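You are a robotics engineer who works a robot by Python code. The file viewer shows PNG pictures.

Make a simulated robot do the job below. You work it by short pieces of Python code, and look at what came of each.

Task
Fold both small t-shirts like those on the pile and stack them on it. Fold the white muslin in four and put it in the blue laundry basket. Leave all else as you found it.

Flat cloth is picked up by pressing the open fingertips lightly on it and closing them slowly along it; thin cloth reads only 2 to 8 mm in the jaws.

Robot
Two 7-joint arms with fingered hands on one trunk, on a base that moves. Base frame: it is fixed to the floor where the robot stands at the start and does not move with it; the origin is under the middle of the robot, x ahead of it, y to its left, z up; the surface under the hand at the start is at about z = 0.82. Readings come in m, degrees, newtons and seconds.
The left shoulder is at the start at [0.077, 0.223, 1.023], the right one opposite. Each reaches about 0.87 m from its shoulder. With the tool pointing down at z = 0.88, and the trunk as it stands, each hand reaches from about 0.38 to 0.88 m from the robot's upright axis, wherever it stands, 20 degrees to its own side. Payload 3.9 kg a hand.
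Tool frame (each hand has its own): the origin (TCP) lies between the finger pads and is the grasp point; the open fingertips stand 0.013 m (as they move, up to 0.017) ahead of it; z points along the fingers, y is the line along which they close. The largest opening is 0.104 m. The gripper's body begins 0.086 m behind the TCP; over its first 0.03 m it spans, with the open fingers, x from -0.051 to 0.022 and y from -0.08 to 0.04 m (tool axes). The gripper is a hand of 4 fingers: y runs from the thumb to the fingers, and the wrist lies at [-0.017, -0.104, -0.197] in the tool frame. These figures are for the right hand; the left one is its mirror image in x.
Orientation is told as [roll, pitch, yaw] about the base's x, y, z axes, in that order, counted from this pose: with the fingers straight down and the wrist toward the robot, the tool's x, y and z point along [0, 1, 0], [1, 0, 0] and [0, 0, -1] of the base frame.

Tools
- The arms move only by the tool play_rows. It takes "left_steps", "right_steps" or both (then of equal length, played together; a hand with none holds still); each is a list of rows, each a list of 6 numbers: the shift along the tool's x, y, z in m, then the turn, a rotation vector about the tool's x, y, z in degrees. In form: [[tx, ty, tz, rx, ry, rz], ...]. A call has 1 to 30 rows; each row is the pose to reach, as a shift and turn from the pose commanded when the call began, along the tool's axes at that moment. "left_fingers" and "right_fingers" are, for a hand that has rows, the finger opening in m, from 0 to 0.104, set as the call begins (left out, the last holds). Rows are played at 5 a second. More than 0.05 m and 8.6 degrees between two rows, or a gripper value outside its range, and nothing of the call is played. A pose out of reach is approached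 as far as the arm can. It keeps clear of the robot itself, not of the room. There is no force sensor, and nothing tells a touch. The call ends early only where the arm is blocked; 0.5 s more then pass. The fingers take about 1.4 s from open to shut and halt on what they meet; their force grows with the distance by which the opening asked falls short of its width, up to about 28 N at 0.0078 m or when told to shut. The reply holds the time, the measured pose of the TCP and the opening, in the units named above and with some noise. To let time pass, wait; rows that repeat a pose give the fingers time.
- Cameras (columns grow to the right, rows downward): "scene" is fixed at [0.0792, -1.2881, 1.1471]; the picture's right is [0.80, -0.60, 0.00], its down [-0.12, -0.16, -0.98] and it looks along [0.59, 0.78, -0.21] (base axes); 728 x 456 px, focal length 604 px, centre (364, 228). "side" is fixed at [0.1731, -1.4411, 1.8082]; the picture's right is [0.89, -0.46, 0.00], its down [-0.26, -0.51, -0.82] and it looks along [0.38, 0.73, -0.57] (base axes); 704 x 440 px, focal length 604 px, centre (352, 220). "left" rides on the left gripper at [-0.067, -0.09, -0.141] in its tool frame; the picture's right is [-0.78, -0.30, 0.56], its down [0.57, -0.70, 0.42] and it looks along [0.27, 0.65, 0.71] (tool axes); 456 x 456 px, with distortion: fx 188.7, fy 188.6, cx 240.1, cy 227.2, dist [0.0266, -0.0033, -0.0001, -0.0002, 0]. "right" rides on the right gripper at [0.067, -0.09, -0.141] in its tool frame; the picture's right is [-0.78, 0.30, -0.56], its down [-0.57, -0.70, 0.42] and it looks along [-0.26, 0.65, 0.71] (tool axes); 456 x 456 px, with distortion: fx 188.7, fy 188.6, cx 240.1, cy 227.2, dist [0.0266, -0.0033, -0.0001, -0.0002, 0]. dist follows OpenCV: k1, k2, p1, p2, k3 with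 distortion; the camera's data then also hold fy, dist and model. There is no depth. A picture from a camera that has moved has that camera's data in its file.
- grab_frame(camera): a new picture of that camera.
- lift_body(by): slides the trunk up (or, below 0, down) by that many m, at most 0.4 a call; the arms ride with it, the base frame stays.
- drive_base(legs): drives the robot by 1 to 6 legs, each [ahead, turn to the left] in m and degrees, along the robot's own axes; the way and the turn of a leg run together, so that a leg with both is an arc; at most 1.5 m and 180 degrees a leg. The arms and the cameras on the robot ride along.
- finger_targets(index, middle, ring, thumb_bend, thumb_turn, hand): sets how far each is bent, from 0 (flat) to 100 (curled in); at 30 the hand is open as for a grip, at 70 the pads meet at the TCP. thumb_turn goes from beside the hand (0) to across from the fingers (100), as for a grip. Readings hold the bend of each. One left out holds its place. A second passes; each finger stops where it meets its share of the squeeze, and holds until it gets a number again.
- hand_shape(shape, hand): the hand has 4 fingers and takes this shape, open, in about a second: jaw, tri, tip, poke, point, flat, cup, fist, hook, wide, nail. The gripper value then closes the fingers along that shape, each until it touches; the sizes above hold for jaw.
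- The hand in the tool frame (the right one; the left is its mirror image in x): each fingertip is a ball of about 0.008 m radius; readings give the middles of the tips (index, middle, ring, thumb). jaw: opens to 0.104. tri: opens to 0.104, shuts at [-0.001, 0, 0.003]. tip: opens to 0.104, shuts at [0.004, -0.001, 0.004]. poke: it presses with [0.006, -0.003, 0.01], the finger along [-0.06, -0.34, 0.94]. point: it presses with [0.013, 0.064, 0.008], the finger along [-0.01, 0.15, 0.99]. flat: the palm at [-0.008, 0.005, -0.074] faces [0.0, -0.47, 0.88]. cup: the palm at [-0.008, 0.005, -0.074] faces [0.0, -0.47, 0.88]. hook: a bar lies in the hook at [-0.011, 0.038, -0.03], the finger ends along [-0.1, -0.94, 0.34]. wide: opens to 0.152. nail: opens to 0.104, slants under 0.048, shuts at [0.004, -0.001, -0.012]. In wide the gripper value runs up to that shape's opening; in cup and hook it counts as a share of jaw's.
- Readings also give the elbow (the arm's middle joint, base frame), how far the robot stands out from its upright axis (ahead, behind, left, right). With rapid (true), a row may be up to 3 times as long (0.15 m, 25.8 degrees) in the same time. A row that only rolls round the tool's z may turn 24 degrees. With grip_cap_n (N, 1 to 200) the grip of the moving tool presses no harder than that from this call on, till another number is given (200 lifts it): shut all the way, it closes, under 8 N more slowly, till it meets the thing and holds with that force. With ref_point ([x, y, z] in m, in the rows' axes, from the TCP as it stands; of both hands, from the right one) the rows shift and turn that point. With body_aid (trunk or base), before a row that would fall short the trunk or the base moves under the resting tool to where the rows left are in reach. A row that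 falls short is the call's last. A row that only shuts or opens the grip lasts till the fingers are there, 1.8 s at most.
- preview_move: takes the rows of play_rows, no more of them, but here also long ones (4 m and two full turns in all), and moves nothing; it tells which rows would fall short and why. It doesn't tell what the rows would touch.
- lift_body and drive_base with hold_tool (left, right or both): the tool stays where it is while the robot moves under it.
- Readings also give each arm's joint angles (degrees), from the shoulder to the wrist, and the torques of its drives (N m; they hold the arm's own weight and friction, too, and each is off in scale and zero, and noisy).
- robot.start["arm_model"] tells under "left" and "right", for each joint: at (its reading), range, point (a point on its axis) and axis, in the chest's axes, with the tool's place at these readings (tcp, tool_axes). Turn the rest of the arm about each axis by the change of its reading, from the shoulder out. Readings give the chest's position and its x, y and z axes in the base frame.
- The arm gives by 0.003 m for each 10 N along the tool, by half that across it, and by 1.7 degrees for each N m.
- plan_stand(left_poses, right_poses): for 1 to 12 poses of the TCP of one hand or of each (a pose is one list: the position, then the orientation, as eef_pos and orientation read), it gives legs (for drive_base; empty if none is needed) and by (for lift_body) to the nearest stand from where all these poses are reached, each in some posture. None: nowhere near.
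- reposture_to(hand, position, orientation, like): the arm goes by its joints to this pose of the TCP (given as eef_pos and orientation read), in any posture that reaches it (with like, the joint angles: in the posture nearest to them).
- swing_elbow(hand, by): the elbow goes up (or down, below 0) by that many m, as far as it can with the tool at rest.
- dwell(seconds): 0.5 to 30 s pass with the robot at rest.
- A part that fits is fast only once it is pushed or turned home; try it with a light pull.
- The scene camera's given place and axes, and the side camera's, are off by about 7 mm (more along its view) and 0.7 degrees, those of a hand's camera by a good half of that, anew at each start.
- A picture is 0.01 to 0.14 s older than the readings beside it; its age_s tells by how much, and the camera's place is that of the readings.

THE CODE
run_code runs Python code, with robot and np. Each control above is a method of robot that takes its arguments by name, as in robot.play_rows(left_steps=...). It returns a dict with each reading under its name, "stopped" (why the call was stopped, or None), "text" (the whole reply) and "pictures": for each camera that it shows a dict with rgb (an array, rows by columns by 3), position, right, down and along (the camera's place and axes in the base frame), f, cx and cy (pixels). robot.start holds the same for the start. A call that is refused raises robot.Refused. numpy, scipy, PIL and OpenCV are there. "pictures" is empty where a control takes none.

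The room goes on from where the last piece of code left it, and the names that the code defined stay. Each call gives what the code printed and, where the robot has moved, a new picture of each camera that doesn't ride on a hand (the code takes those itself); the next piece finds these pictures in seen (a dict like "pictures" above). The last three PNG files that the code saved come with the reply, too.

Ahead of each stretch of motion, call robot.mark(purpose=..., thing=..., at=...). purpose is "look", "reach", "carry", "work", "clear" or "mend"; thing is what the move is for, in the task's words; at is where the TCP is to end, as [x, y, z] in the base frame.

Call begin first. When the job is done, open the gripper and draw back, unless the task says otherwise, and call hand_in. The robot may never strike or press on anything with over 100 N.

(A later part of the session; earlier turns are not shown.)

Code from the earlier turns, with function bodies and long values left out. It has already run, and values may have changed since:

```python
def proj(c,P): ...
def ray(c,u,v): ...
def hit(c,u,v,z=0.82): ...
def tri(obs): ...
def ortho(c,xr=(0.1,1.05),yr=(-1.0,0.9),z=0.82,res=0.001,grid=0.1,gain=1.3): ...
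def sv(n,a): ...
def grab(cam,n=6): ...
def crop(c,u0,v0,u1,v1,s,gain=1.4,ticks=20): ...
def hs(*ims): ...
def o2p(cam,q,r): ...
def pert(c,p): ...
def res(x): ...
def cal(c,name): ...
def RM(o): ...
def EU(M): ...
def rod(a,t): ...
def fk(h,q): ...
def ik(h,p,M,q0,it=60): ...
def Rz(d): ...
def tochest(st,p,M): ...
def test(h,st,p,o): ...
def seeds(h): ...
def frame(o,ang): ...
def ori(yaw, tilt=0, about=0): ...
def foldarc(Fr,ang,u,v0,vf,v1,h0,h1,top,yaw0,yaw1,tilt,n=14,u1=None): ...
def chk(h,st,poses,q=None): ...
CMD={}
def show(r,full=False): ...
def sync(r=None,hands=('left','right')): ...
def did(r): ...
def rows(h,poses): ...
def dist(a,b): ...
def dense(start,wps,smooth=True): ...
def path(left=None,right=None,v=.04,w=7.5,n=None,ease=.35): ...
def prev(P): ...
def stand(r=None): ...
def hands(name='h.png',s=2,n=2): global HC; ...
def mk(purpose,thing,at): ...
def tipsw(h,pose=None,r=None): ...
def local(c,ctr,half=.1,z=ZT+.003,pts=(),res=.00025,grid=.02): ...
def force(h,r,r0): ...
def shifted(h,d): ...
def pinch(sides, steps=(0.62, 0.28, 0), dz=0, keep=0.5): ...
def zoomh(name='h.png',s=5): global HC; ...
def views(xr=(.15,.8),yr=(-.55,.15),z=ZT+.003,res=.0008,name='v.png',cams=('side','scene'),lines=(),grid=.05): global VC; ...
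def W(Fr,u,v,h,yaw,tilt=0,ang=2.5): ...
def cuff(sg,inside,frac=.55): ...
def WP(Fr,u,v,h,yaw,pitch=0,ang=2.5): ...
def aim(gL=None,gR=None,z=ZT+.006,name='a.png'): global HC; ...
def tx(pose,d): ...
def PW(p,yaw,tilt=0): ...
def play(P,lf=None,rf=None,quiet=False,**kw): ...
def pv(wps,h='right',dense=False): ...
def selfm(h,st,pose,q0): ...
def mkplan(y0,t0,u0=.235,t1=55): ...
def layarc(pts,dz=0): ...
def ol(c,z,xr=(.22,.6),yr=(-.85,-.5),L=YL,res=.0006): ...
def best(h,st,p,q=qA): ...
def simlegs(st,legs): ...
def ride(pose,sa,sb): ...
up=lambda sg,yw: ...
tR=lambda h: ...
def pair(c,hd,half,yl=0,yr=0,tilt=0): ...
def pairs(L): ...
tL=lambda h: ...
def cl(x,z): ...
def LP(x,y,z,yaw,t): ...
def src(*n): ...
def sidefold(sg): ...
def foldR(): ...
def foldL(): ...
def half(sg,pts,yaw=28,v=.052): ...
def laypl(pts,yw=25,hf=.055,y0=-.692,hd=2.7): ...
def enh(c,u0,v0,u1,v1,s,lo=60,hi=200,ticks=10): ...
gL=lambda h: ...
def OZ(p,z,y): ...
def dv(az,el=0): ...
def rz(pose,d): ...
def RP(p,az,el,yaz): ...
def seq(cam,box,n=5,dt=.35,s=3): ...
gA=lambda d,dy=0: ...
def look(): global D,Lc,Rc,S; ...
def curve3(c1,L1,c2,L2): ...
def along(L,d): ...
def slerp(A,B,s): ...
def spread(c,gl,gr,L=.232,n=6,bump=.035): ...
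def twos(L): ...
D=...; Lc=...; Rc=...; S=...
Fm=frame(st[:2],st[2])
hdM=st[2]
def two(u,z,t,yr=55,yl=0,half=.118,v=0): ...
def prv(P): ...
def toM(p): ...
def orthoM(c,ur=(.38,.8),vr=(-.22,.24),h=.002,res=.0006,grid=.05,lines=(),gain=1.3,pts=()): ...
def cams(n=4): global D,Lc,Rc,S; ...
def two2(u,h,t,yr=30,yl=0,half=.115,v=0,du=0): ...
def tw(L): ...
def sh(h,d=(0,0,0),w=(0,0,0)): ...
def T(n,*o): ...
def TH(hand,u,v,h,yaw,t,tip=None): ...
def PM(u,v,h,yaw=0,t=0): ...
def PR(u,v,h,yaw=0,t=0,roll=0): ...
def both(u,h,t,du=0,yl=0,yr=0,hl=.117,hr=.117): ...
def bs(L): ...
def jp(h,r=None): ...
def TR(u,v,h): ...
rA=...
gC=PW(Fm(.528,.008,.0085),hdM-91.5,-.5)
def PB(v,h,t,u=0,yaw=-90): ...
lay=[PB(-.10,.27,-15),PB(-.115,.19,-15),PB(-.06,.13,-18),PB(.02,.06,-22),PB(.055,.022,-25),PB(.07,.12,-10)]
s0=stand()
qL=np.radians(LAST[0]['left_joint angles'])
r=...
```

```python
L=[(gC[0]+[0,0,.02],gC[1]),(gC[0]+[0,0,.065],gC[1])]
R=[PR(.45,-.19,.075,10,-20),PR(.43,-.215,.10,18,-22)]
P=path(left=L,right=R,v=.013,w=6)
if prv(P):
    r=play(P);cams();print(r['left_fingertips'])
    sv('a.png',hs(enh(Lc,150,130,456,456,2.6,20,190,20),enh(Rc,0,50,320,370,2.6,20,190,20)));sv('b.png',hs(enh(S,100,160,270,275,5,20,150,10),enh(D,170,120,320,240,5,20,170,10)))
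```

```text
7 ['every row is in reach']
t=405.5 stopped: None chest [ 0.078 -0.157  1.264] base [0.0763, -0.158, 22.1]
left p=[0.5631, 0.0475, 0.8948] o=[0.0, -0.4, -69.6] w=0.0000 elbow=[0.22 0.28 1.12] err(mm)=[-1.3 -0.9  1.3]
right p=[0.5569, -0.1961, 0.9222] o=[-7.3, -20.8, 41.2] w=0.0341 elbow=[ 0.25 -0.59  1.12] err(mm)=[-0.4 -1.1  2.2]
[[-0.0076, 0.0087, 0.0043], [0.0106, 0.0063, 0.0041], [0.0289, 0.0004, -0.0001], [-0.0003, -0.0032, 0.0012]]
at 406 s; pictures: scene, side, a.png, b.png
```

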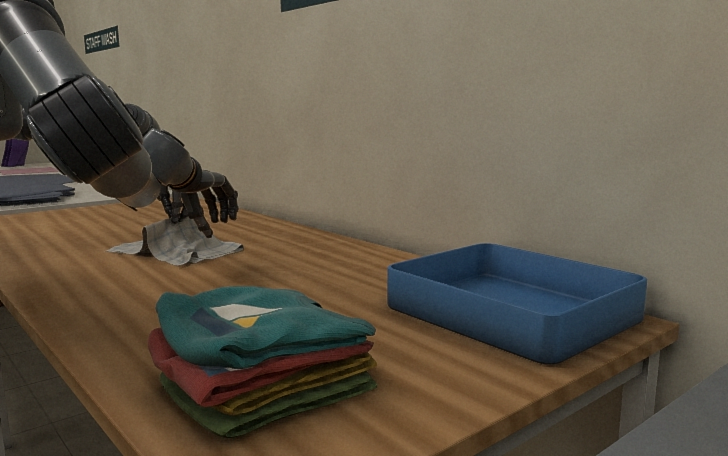

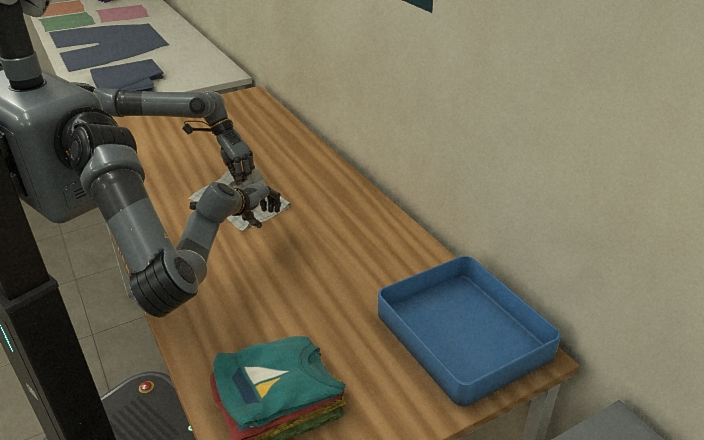

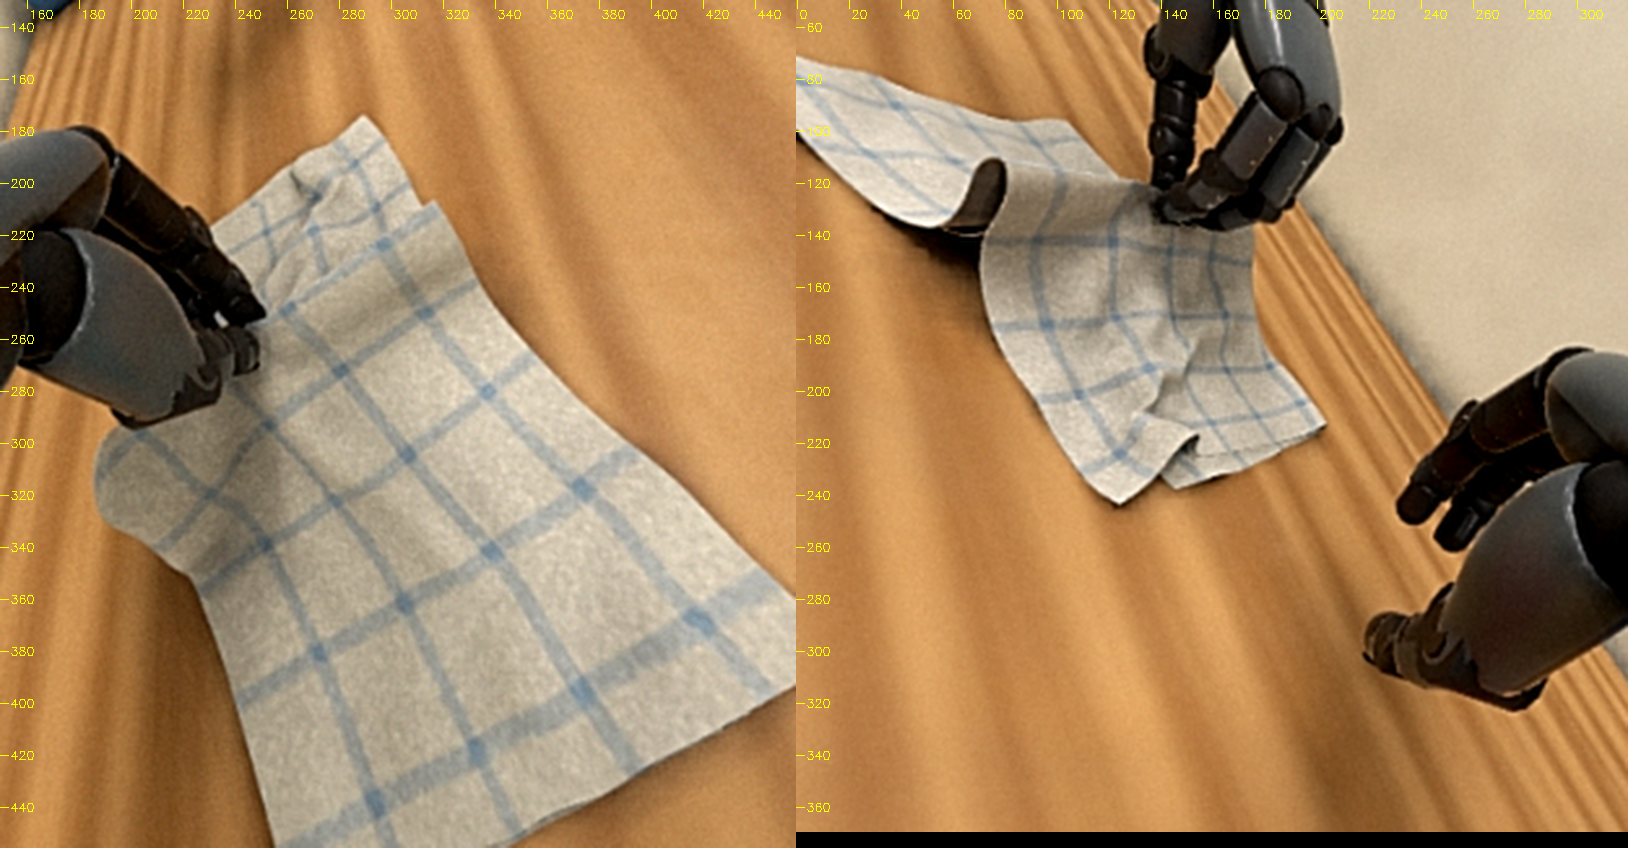

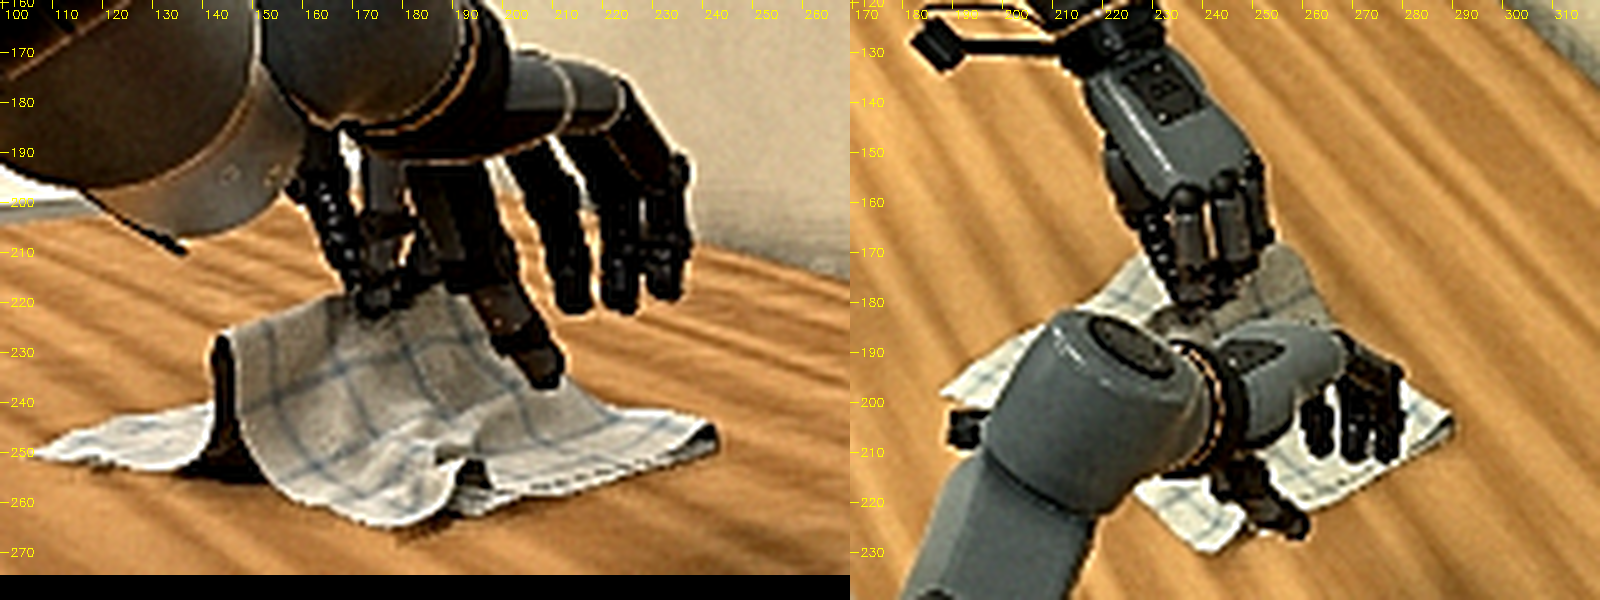

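```python
cams(12)
sv('c.png',hs(enh(Rc,20,95,120,175,9,0,100,10),enh(S,120,215,180,270,13,0,90,5)))
sv('a.png',hs(orthoM(Lc,(.40,.68),h=.004),orthoM(Rc,(.40,.68),h=.004)))
```

```text
at 406 s; pictures: c.png, a.png
```

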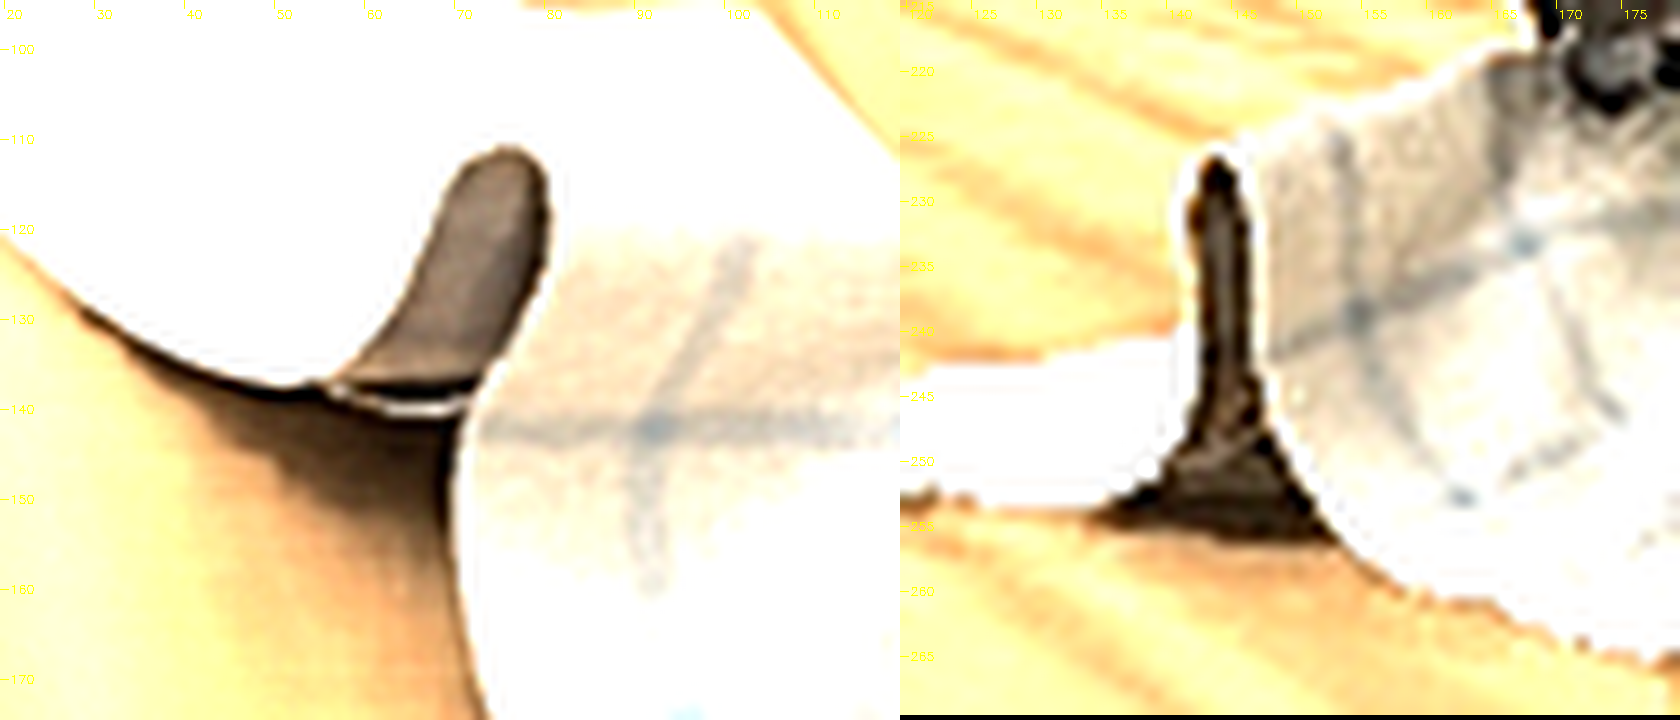

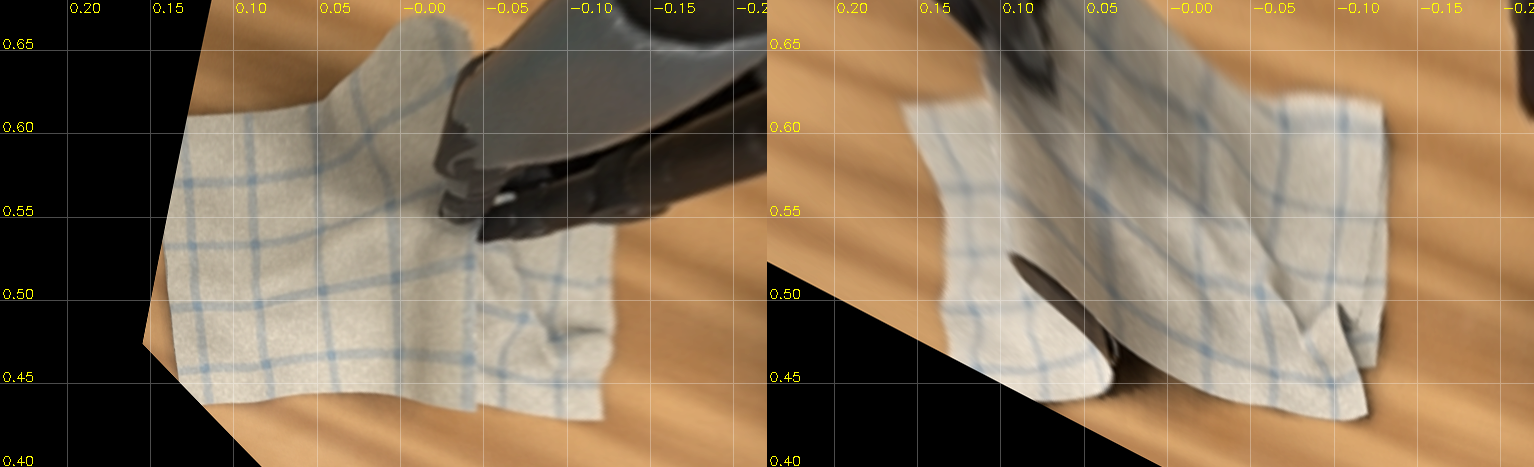

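```python
mk('mend','deeper grip on middle of white muslin',CMD['left'][0]-[0,0,.028])
r=play({'left':[sh('left',w=(0,0,-.004)),sh('left',w=(0,0,-.016)),sh('left',w=(0,0,-.028))]},lf=.026);cams()
sv('a.png',hs(enh(Lc,150,170,350,370,4,20,190,20),enh(Rc,20,70,220,270,4,10,170,20)));sv('b.png',enh(S,100,190,250,275,8,10,130,10));print([toM(p) for p in tipsw('left')])
```

```text
t=406.9 stopped: None chest [ 0.078 -0.157  1.264] base [0.0763, -0.158, 22.1]
left p=[0.5636, 0.0468, 0.8661] o=[0.0, -0.4, -69.6] w=0.0254 elbow=[0.22 0.28 1.11] err(mm)=[-0.8 -1.6  0.6]
right p=[0.5568, -0.1963, 0.9222] o=[-7.2, -20.8, 41.2] w=0.0341 elbow=[ 0.25 -0.59  1.13] err(mm)=[-0.5 -1.3  2.2]
[array([ 0.517, -0.014,  0.043]), array([ 0.536, -0.015,  0.042]), array([ 0.557, -0.015,  0.046]), array([0.527, 0.029, 0.043])]
at 407 s; pictures: scene, side, a.png, b.png
```

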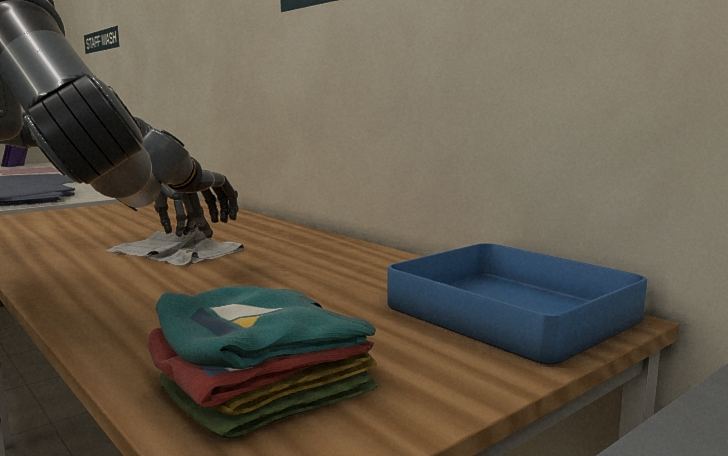

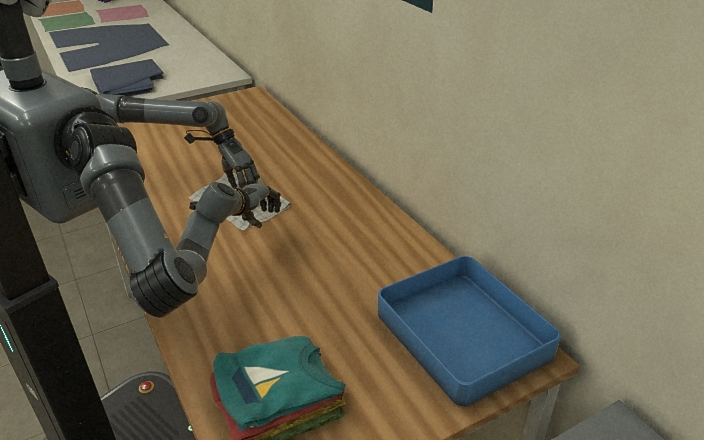

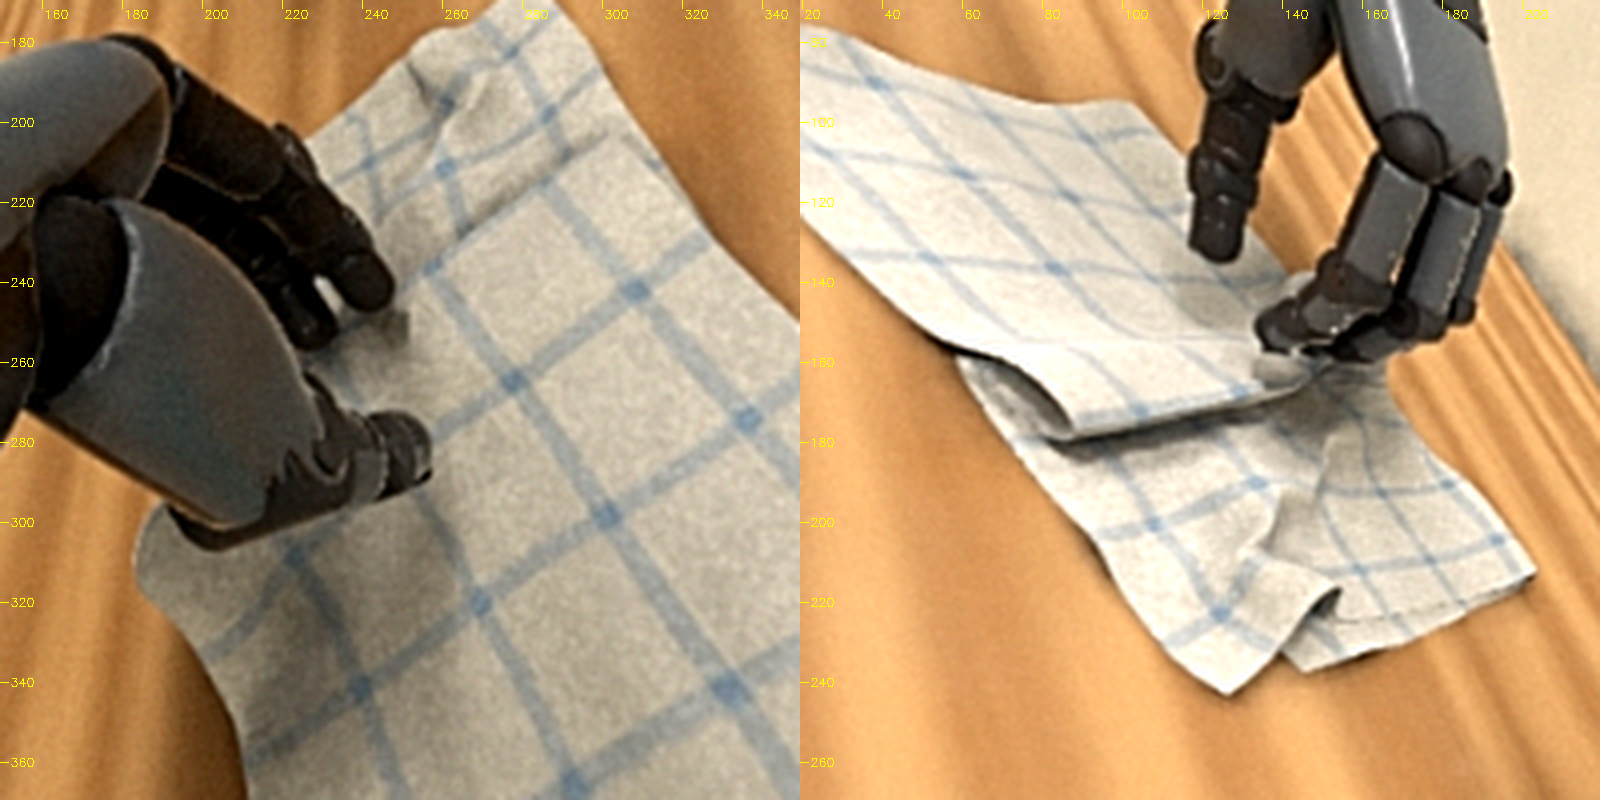

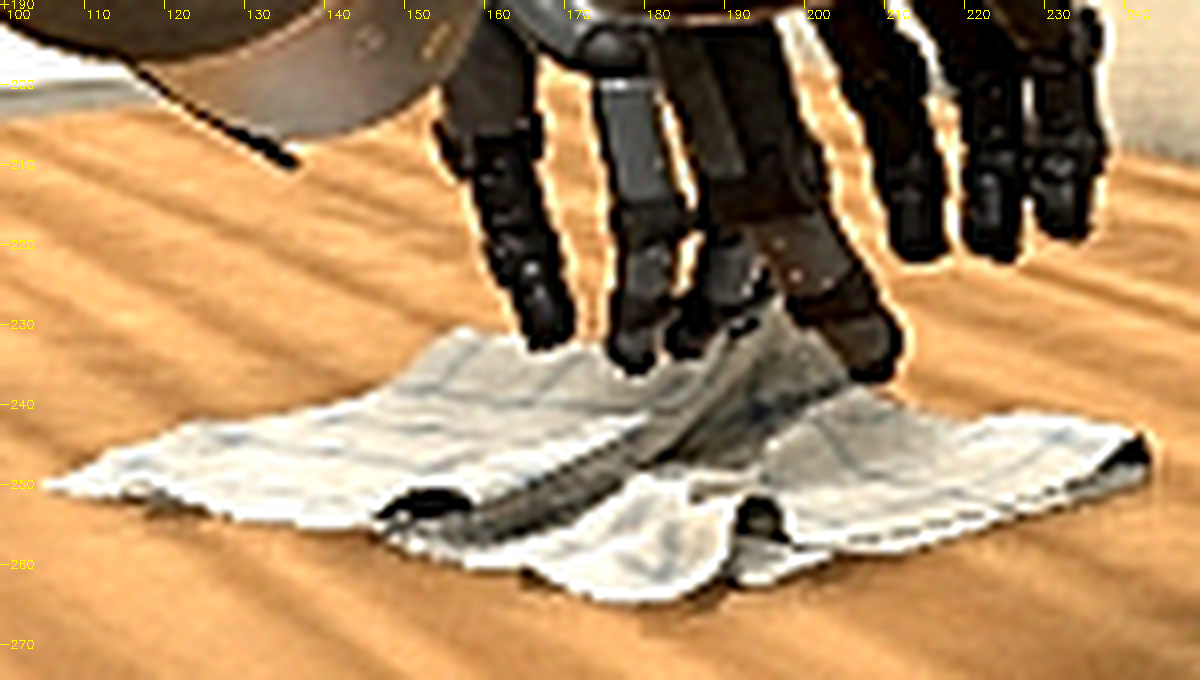

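```python
cams(6)
sv('a.png',hs(orthoM(Lc,(.40,.68),h=.006),orthoM(Rc,(.40,.68),h=.006)))
T('crest near',(Rc,87,178),(S,158,253));T('root near',(Rc,59,158),(S,147,255));T('Aleft',(S,104,250),(D,188,198.5))
```

```text
crest near [ 0.443 -0.039  0.017] [0.1 0.1]
root near [ 0.442 -0.003  0.008] [0.8 0.8]
Aleft [0.433 0.126 0.006] [0.4 0.4]
at 407 s; pictures: a.png
```

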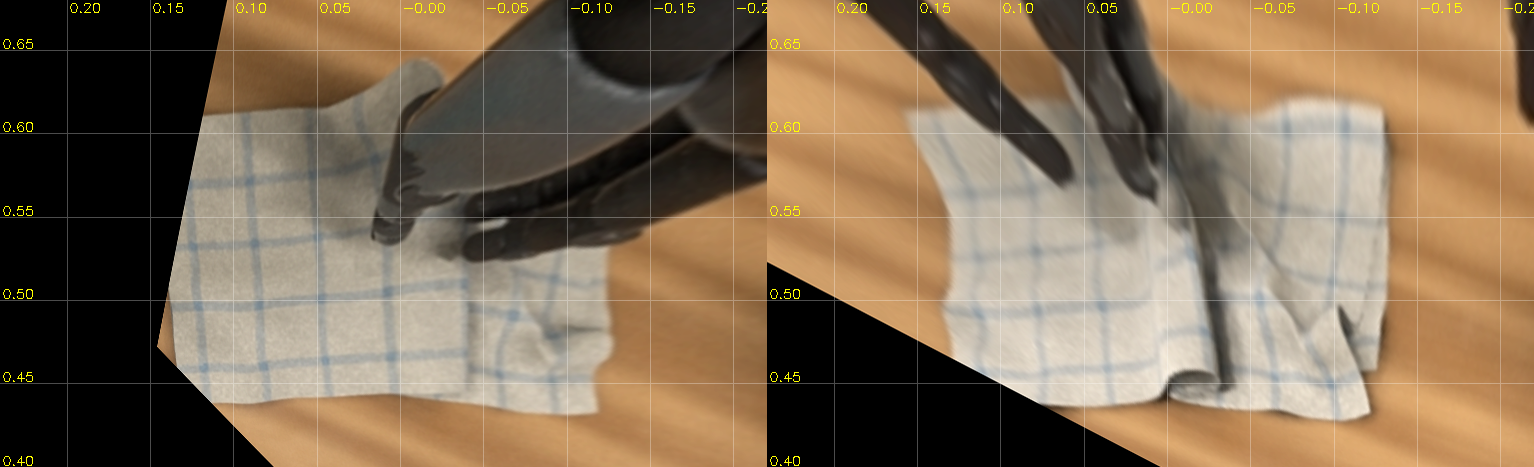

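```python
def PLm(v,h,u=.528): return PW(Fm(u,v,h),hdM-91.5,-.5)
def PRm(v,h): return PW(Fm(.545,v,h),hdM+3,-1)
L=[PLm(.045,.055),PLm(.076,.035),PLm(.078,.0097)];R=[PR(.51,-.14,.075,8,-10),PRm(-.096,.04),PRm(-.095,.0112)]
P=path(left=L,right=R,v=.022,w=6)
if prv(P):
    mk('mend','draw white muslin flat again',PRm(-.14,.011)[0])
    rA=play({h:x[:-2] for h,x in P.items()},lf=.04,rf=.05,quiet=True)
    r=play({h:x[-2:] for h,x in P.items()});print(force('left',r,rA),force('right',r,rA))
    r=play(path(left=[PLm(.118,.0097)],right=[PRm(-.139,.0112)],v=.011));print(force('left',r,rA),force('right',r,rA))
    cams();sv('a.png',hs(orthoM(Lc,(.40,.68),h=.004),orthoM(Rc,(.40,.68),h=.004)));sv('b.png',hs(enh(S,80,200,280,275,5,20,150,10),enh(D,170,150,320,240,5,20,170,10)))
```

```text
10 ['every row is in reach']
t=410.4 stopped: None chest [ 0.077 -0.158  1.263] base [0.0763, -0.158, 22.1]
left p=[0.5373, 0.1117, 0.8314] o=[0.1, -0.4, -69.6] w=0.0385 elbow=[0.18 0.29 1.11] err(mm)=[-0.9 -1.6  1.7]
right p=[0.6193, -0.0418, 0.8352] o=[0.2, -1.0, 24.8] w=0.0485 elbow=[ 0.38 -0.42  1.02] err(mm)=[ 0.5 -1.1  4. ]
[0.5 1.3 3.7] [ 1.1 -0.9  3.2]
t=411.6 stopped: None chest [ 0.077 -0.157  1.264] base [0.0763, -0.158, 22.1]
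left p=[0.5218, 0.15, 0.8311] o=[0.1, -0.5, -69.6] w=0.0410 elbow=[0.16 0.31 1.12] err(mm)=[-1.3 -0.4  1.4]
right p=[0.6351, -0.0812, 0.8353] o=[0.3, -0.9, 24.8] w=0.0497 elbow=[ 0.38 -0.45  1.04] err(mm)=[-0.2  0.3  4.1]
[ 0.7 -2.1  3.8] [1.9 2.5 3.5]
at 412 s; pictures: scene, side, a.png, b.png
```

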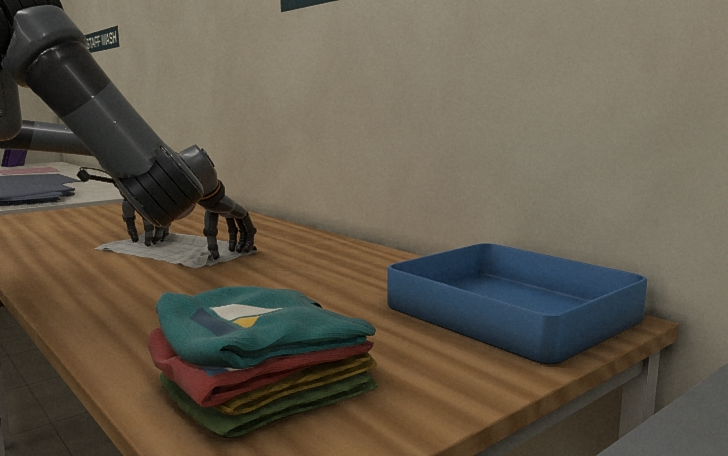

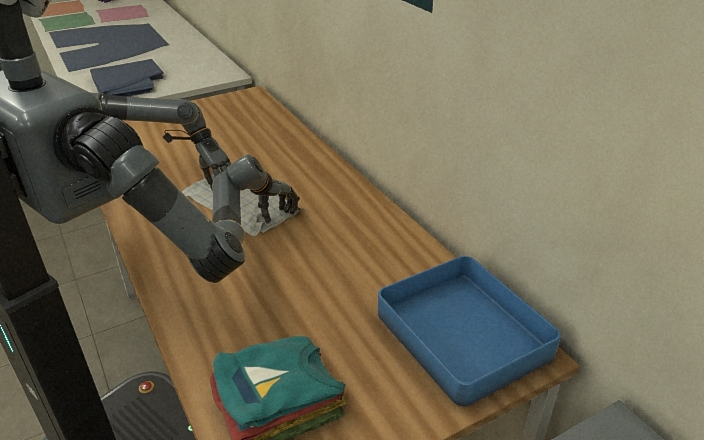

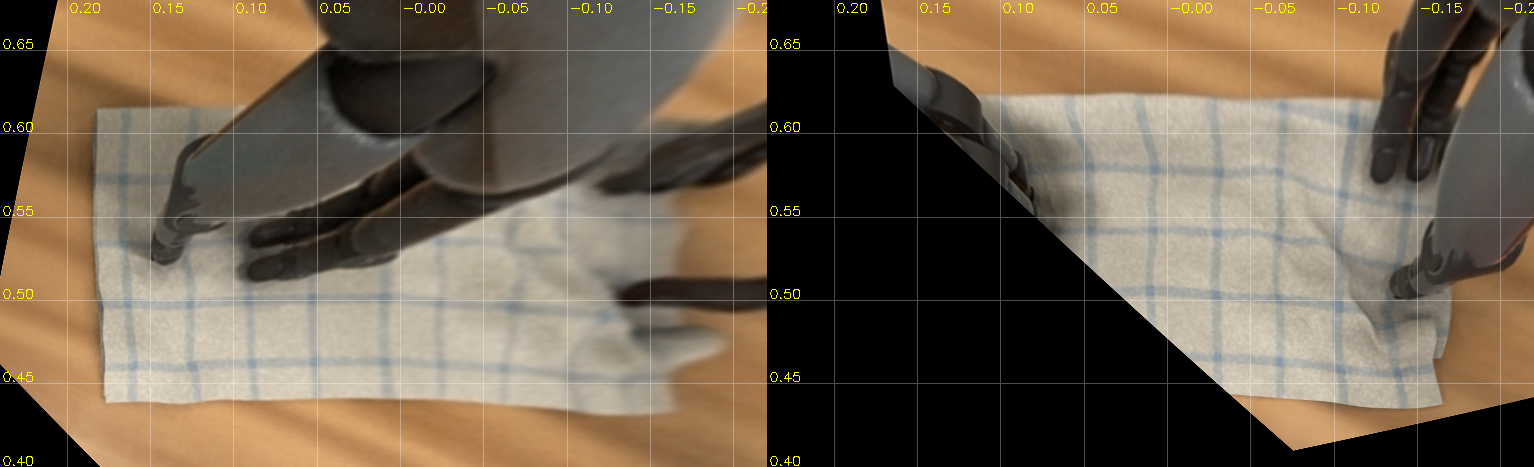

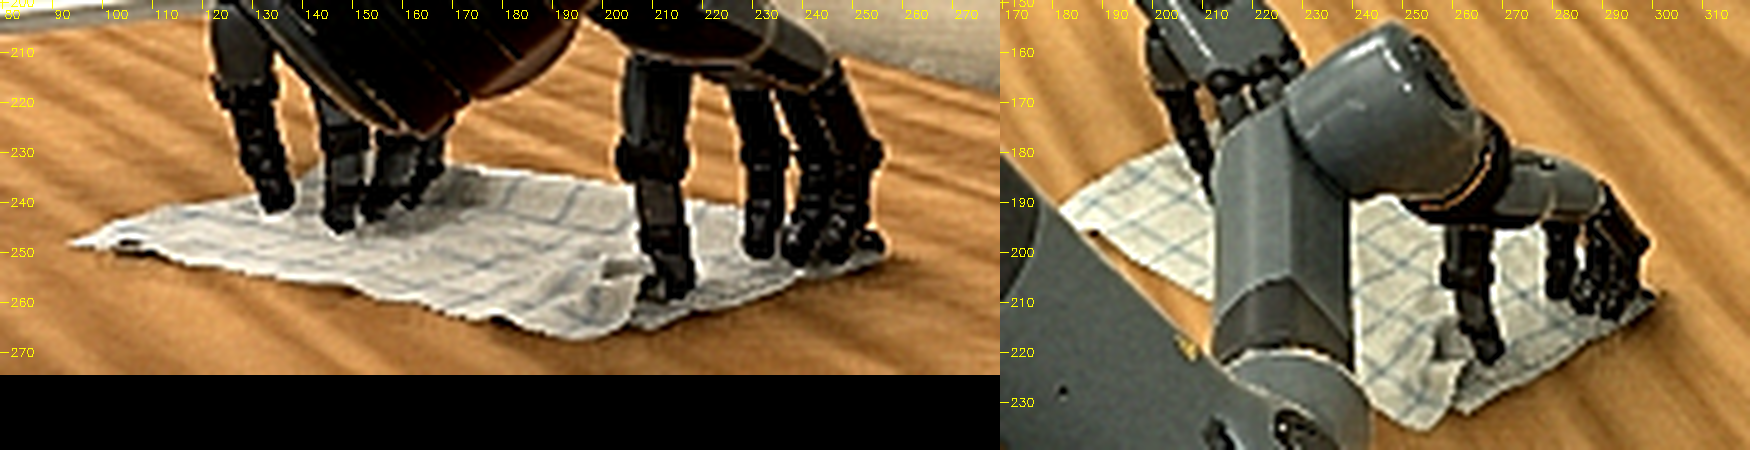

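```python
gC=PLm(.0085,.009,.526)
L=[PLm(.116,.03),PLm(.06,.045,.527),PLm(.012,.03,.526),gC];R=[PRm(-.14,.035),PR(.51,-.175,.08,10,-10),PR(.46,-.215,.105,16,-18),PR(.44,-.235,.115,22,-20)]
P=path(left=L,right=R,v=.022,w=6)
if prv(P):
    mk('reach','middle of half-folded white muslin',gC[0])
    play({h:x[:2] for h,x in P.items()},quiet=True)
    rA=play({h:x[2:-2] for h,x in P.items()},lf=.074,rf=.05,quiet=True)
    r=play({h:x[-2:] for h,x in P.items()});print(force('left',r,rA),[toM(p) for p in tipsw('left')])
    cams();sv('a.png',hs(orthoM(Lc,(.40,.68),h=.004),orthoM(Rc,(.40,.68),h=.004)))
```

```text
9 ['every row is in reach']
t=416.1 stopped: None chest [ 0.078 -0.157  1.264] base [0.0763, -0.158, 22.1]
left p=[0.561, 0.0466, 0.8311] o=[0.0, -0.6, -69.6] w=0.0736 elbow=[0.21 0.27 1.1 ] err(mm)=[-1.4 -1.5  2.1]
right p=[0.572, -0.2109, 0.9373] o=[-7.9, -18.5, 45.1] w=0.0502 elbow=[ 0.27 -0.6   1.16] err(mm)=[-2.  -1.1  2.3]
[-1.   0.5  5. ] [array([ 0.513, -0.036,  0.007]), array([ 0.534, -0.038,  0.007]), array([ 0.556, -0.037,  0.011]), array([0.526, 0.054, 0.007])]
at 416 s; pictures: scene, side, a.png
```

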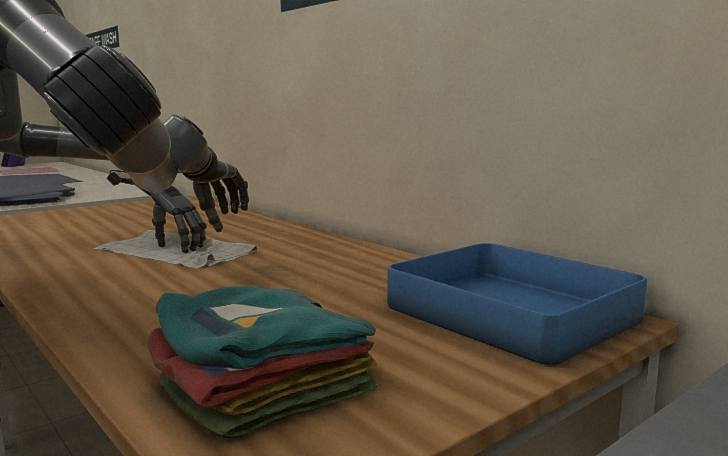

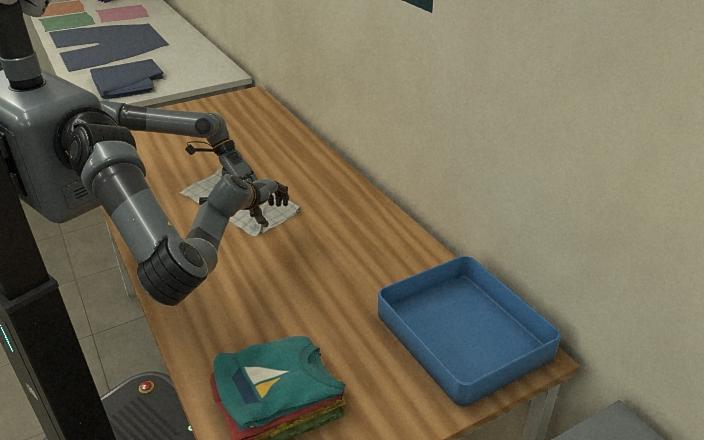

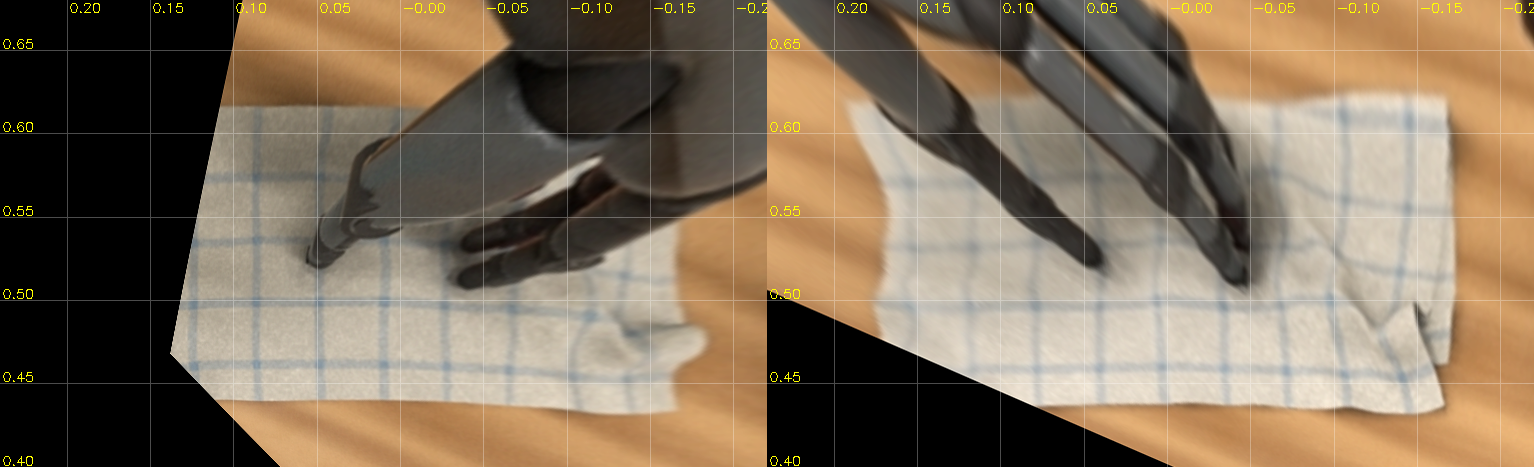

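```python
mk('work','fold white muslin in four by its middle',Fm(.526,.008,.2))
r=pinch({'left':(.074,0)},steps=(.7,.42,.18,0),dz=0);print(r['left_width'],r['left_fingertips'],force('left',r,rA))
cams(4);sv('c.png',hs(enh(Lc,150,150,400,380,3.5,20,190,20),enh(Rc,20,70,220,270,4,10,170,20)));sv('b.png',enh(S,100,200,270,275,8,10,130,10));sv('a.png',hs(orthoM(Lc,(.40,.68),h=.004),orthoM(Rc,(.40,.68),h=.004)))
```

```text
0.0065 [[-0.0084, 0.0112, 0.0034], [0.0118, 0.0108, 0.0023], [0.0293, 0.0057, 0.0006], [-0.001, -0.0056, -0.0001]] [ 0.4 -0.5  2.3]
at 420 s; pictures: scene, side, c.png, b.png, a.png
```

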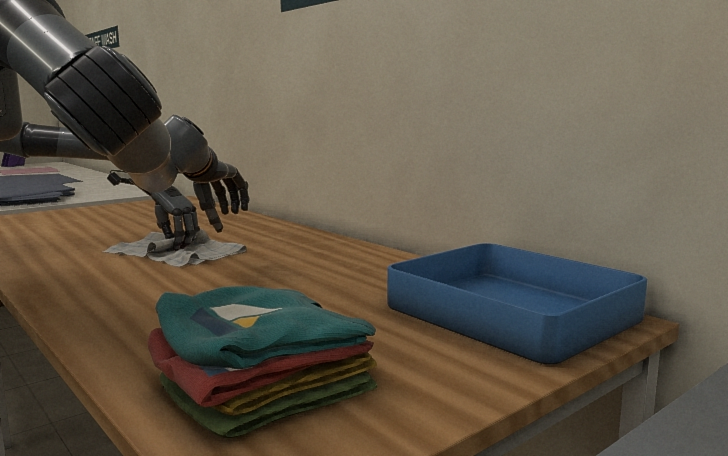

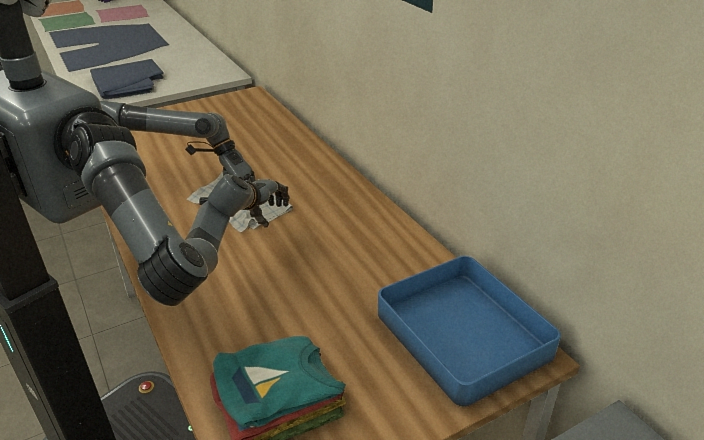

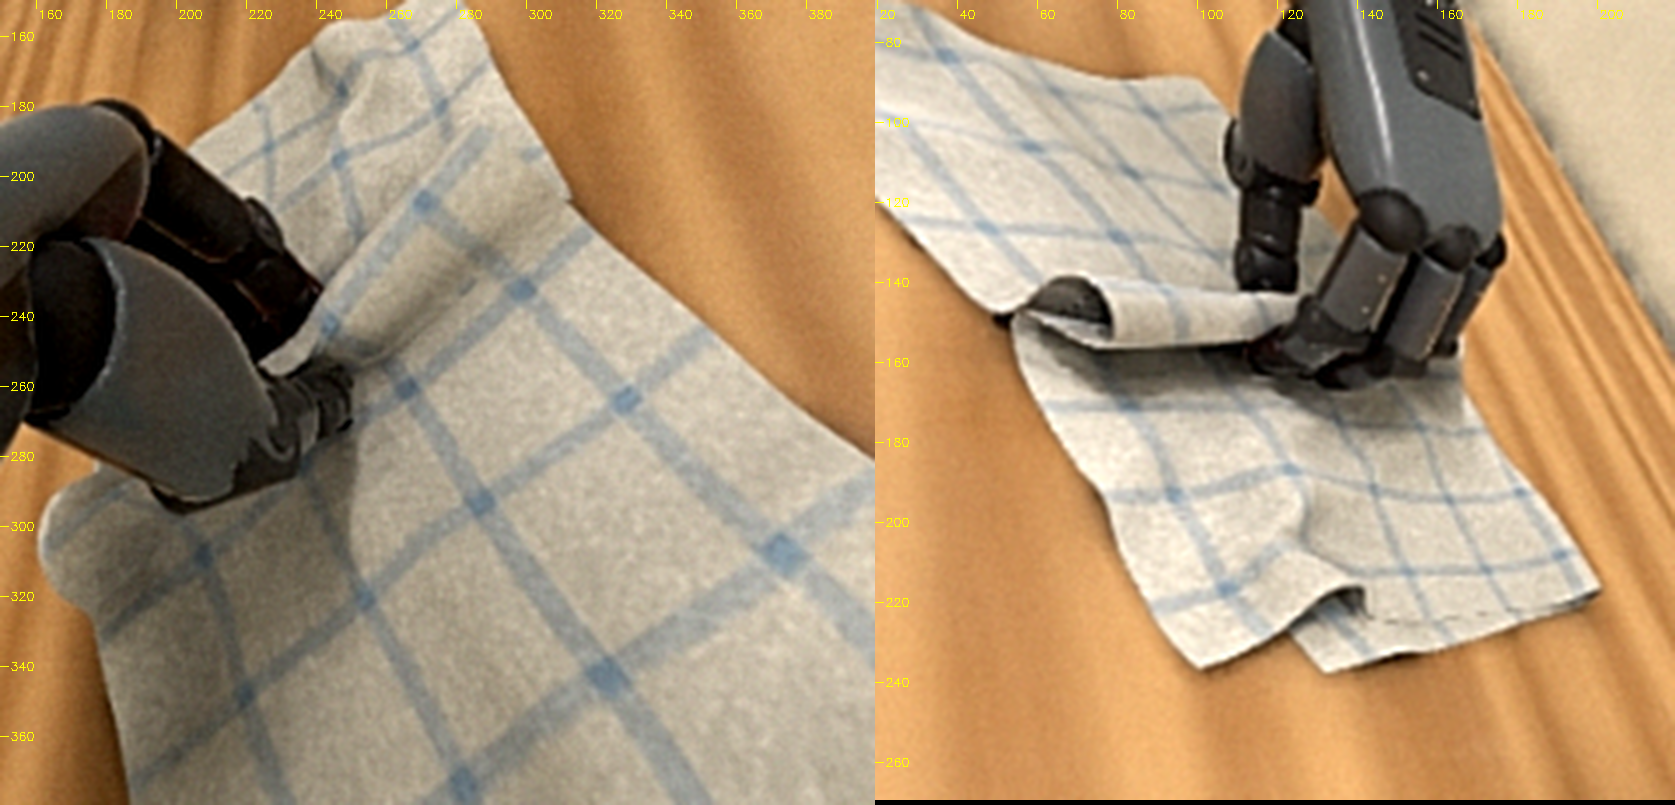

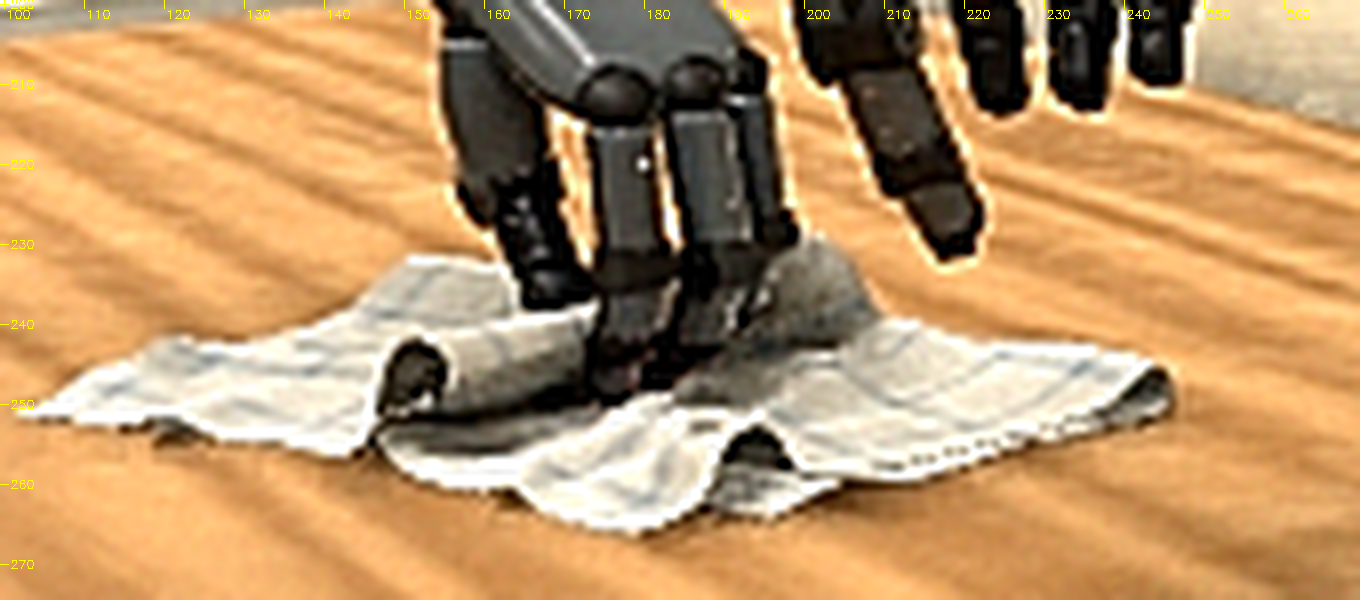

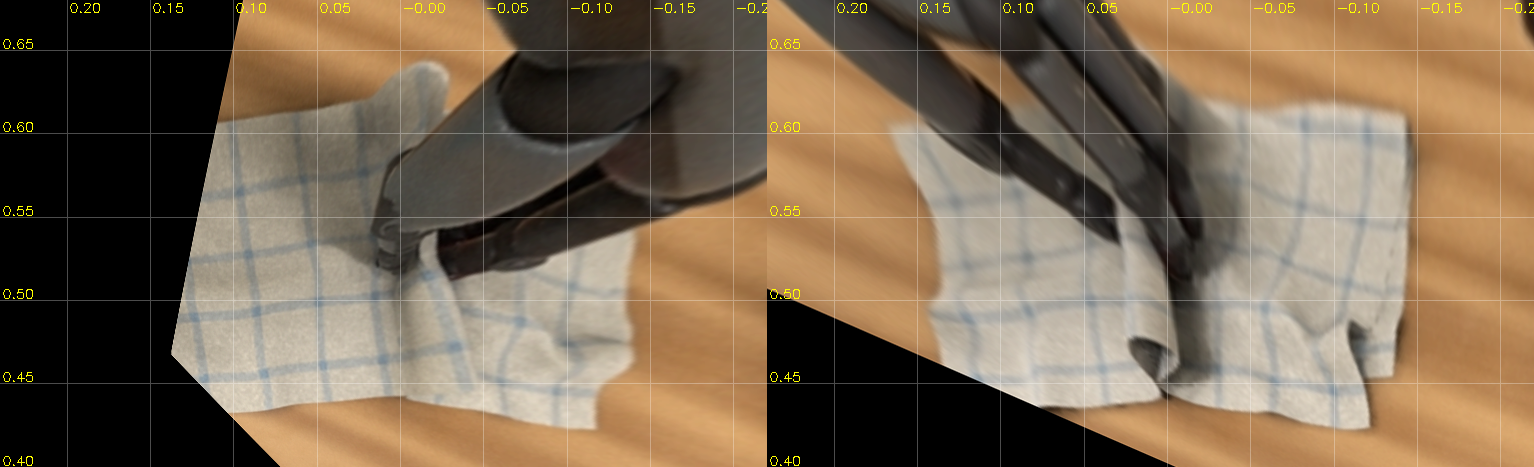

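```python
L=[PLm(.0085,.05,.526),PLm(.0085,.125,.526),PLm(.0085,.19,.526)]
R=[PR(.44,-.25,.15,25,-18),PR(.445,-.265,.19,28,-15),PR(.45,-.28,.24,30,-12)]
P=path(left=L,right=R,v=.02,w=6)
if prv(P):
    r=play(P);cams();print(r['left_fingertips'])
    sv('a.png',hs(enh(Lc,150,130,456,456,2.6,20,190,20),enh(Rc,0,50,320,370,2.6,20,190,20)));sv('b.png',hs(enh(S,100,130,270,270,5,20,150,10),enh(D,170,100,320,240,5,20,170,10)))
```

```text
10 ['every row is in reach']
t=422.7 stopped: None chest [ 0.078 -0.157  1.263] base [0.0763, -0.158, 22.1]
left p=[0.5614, 0.0464, 1.0116] o=[0.0, -0.2, -69.6] w=0.0059 elbow=[0.23 0.3  1.16] err(mm)=[-1.  -1.7  1.6]
right p=[0.5992, -0.2482, 1.0622] o=[-6.2, -10.4, 52.3] w=0.0502 elbow=[ 0.29 -0.62  1.31] err(mm)=[-1.  -0.4  2.2]
[[-0.0084, 0.0112, 0.0034], [0.0118, 0.0108, 0.0023], [0.03, 0.0048, 0.0009], [-0.001, -0.0056, -0.0001]]
at 423 s; pictures: scene, side, a.png, b.png
```

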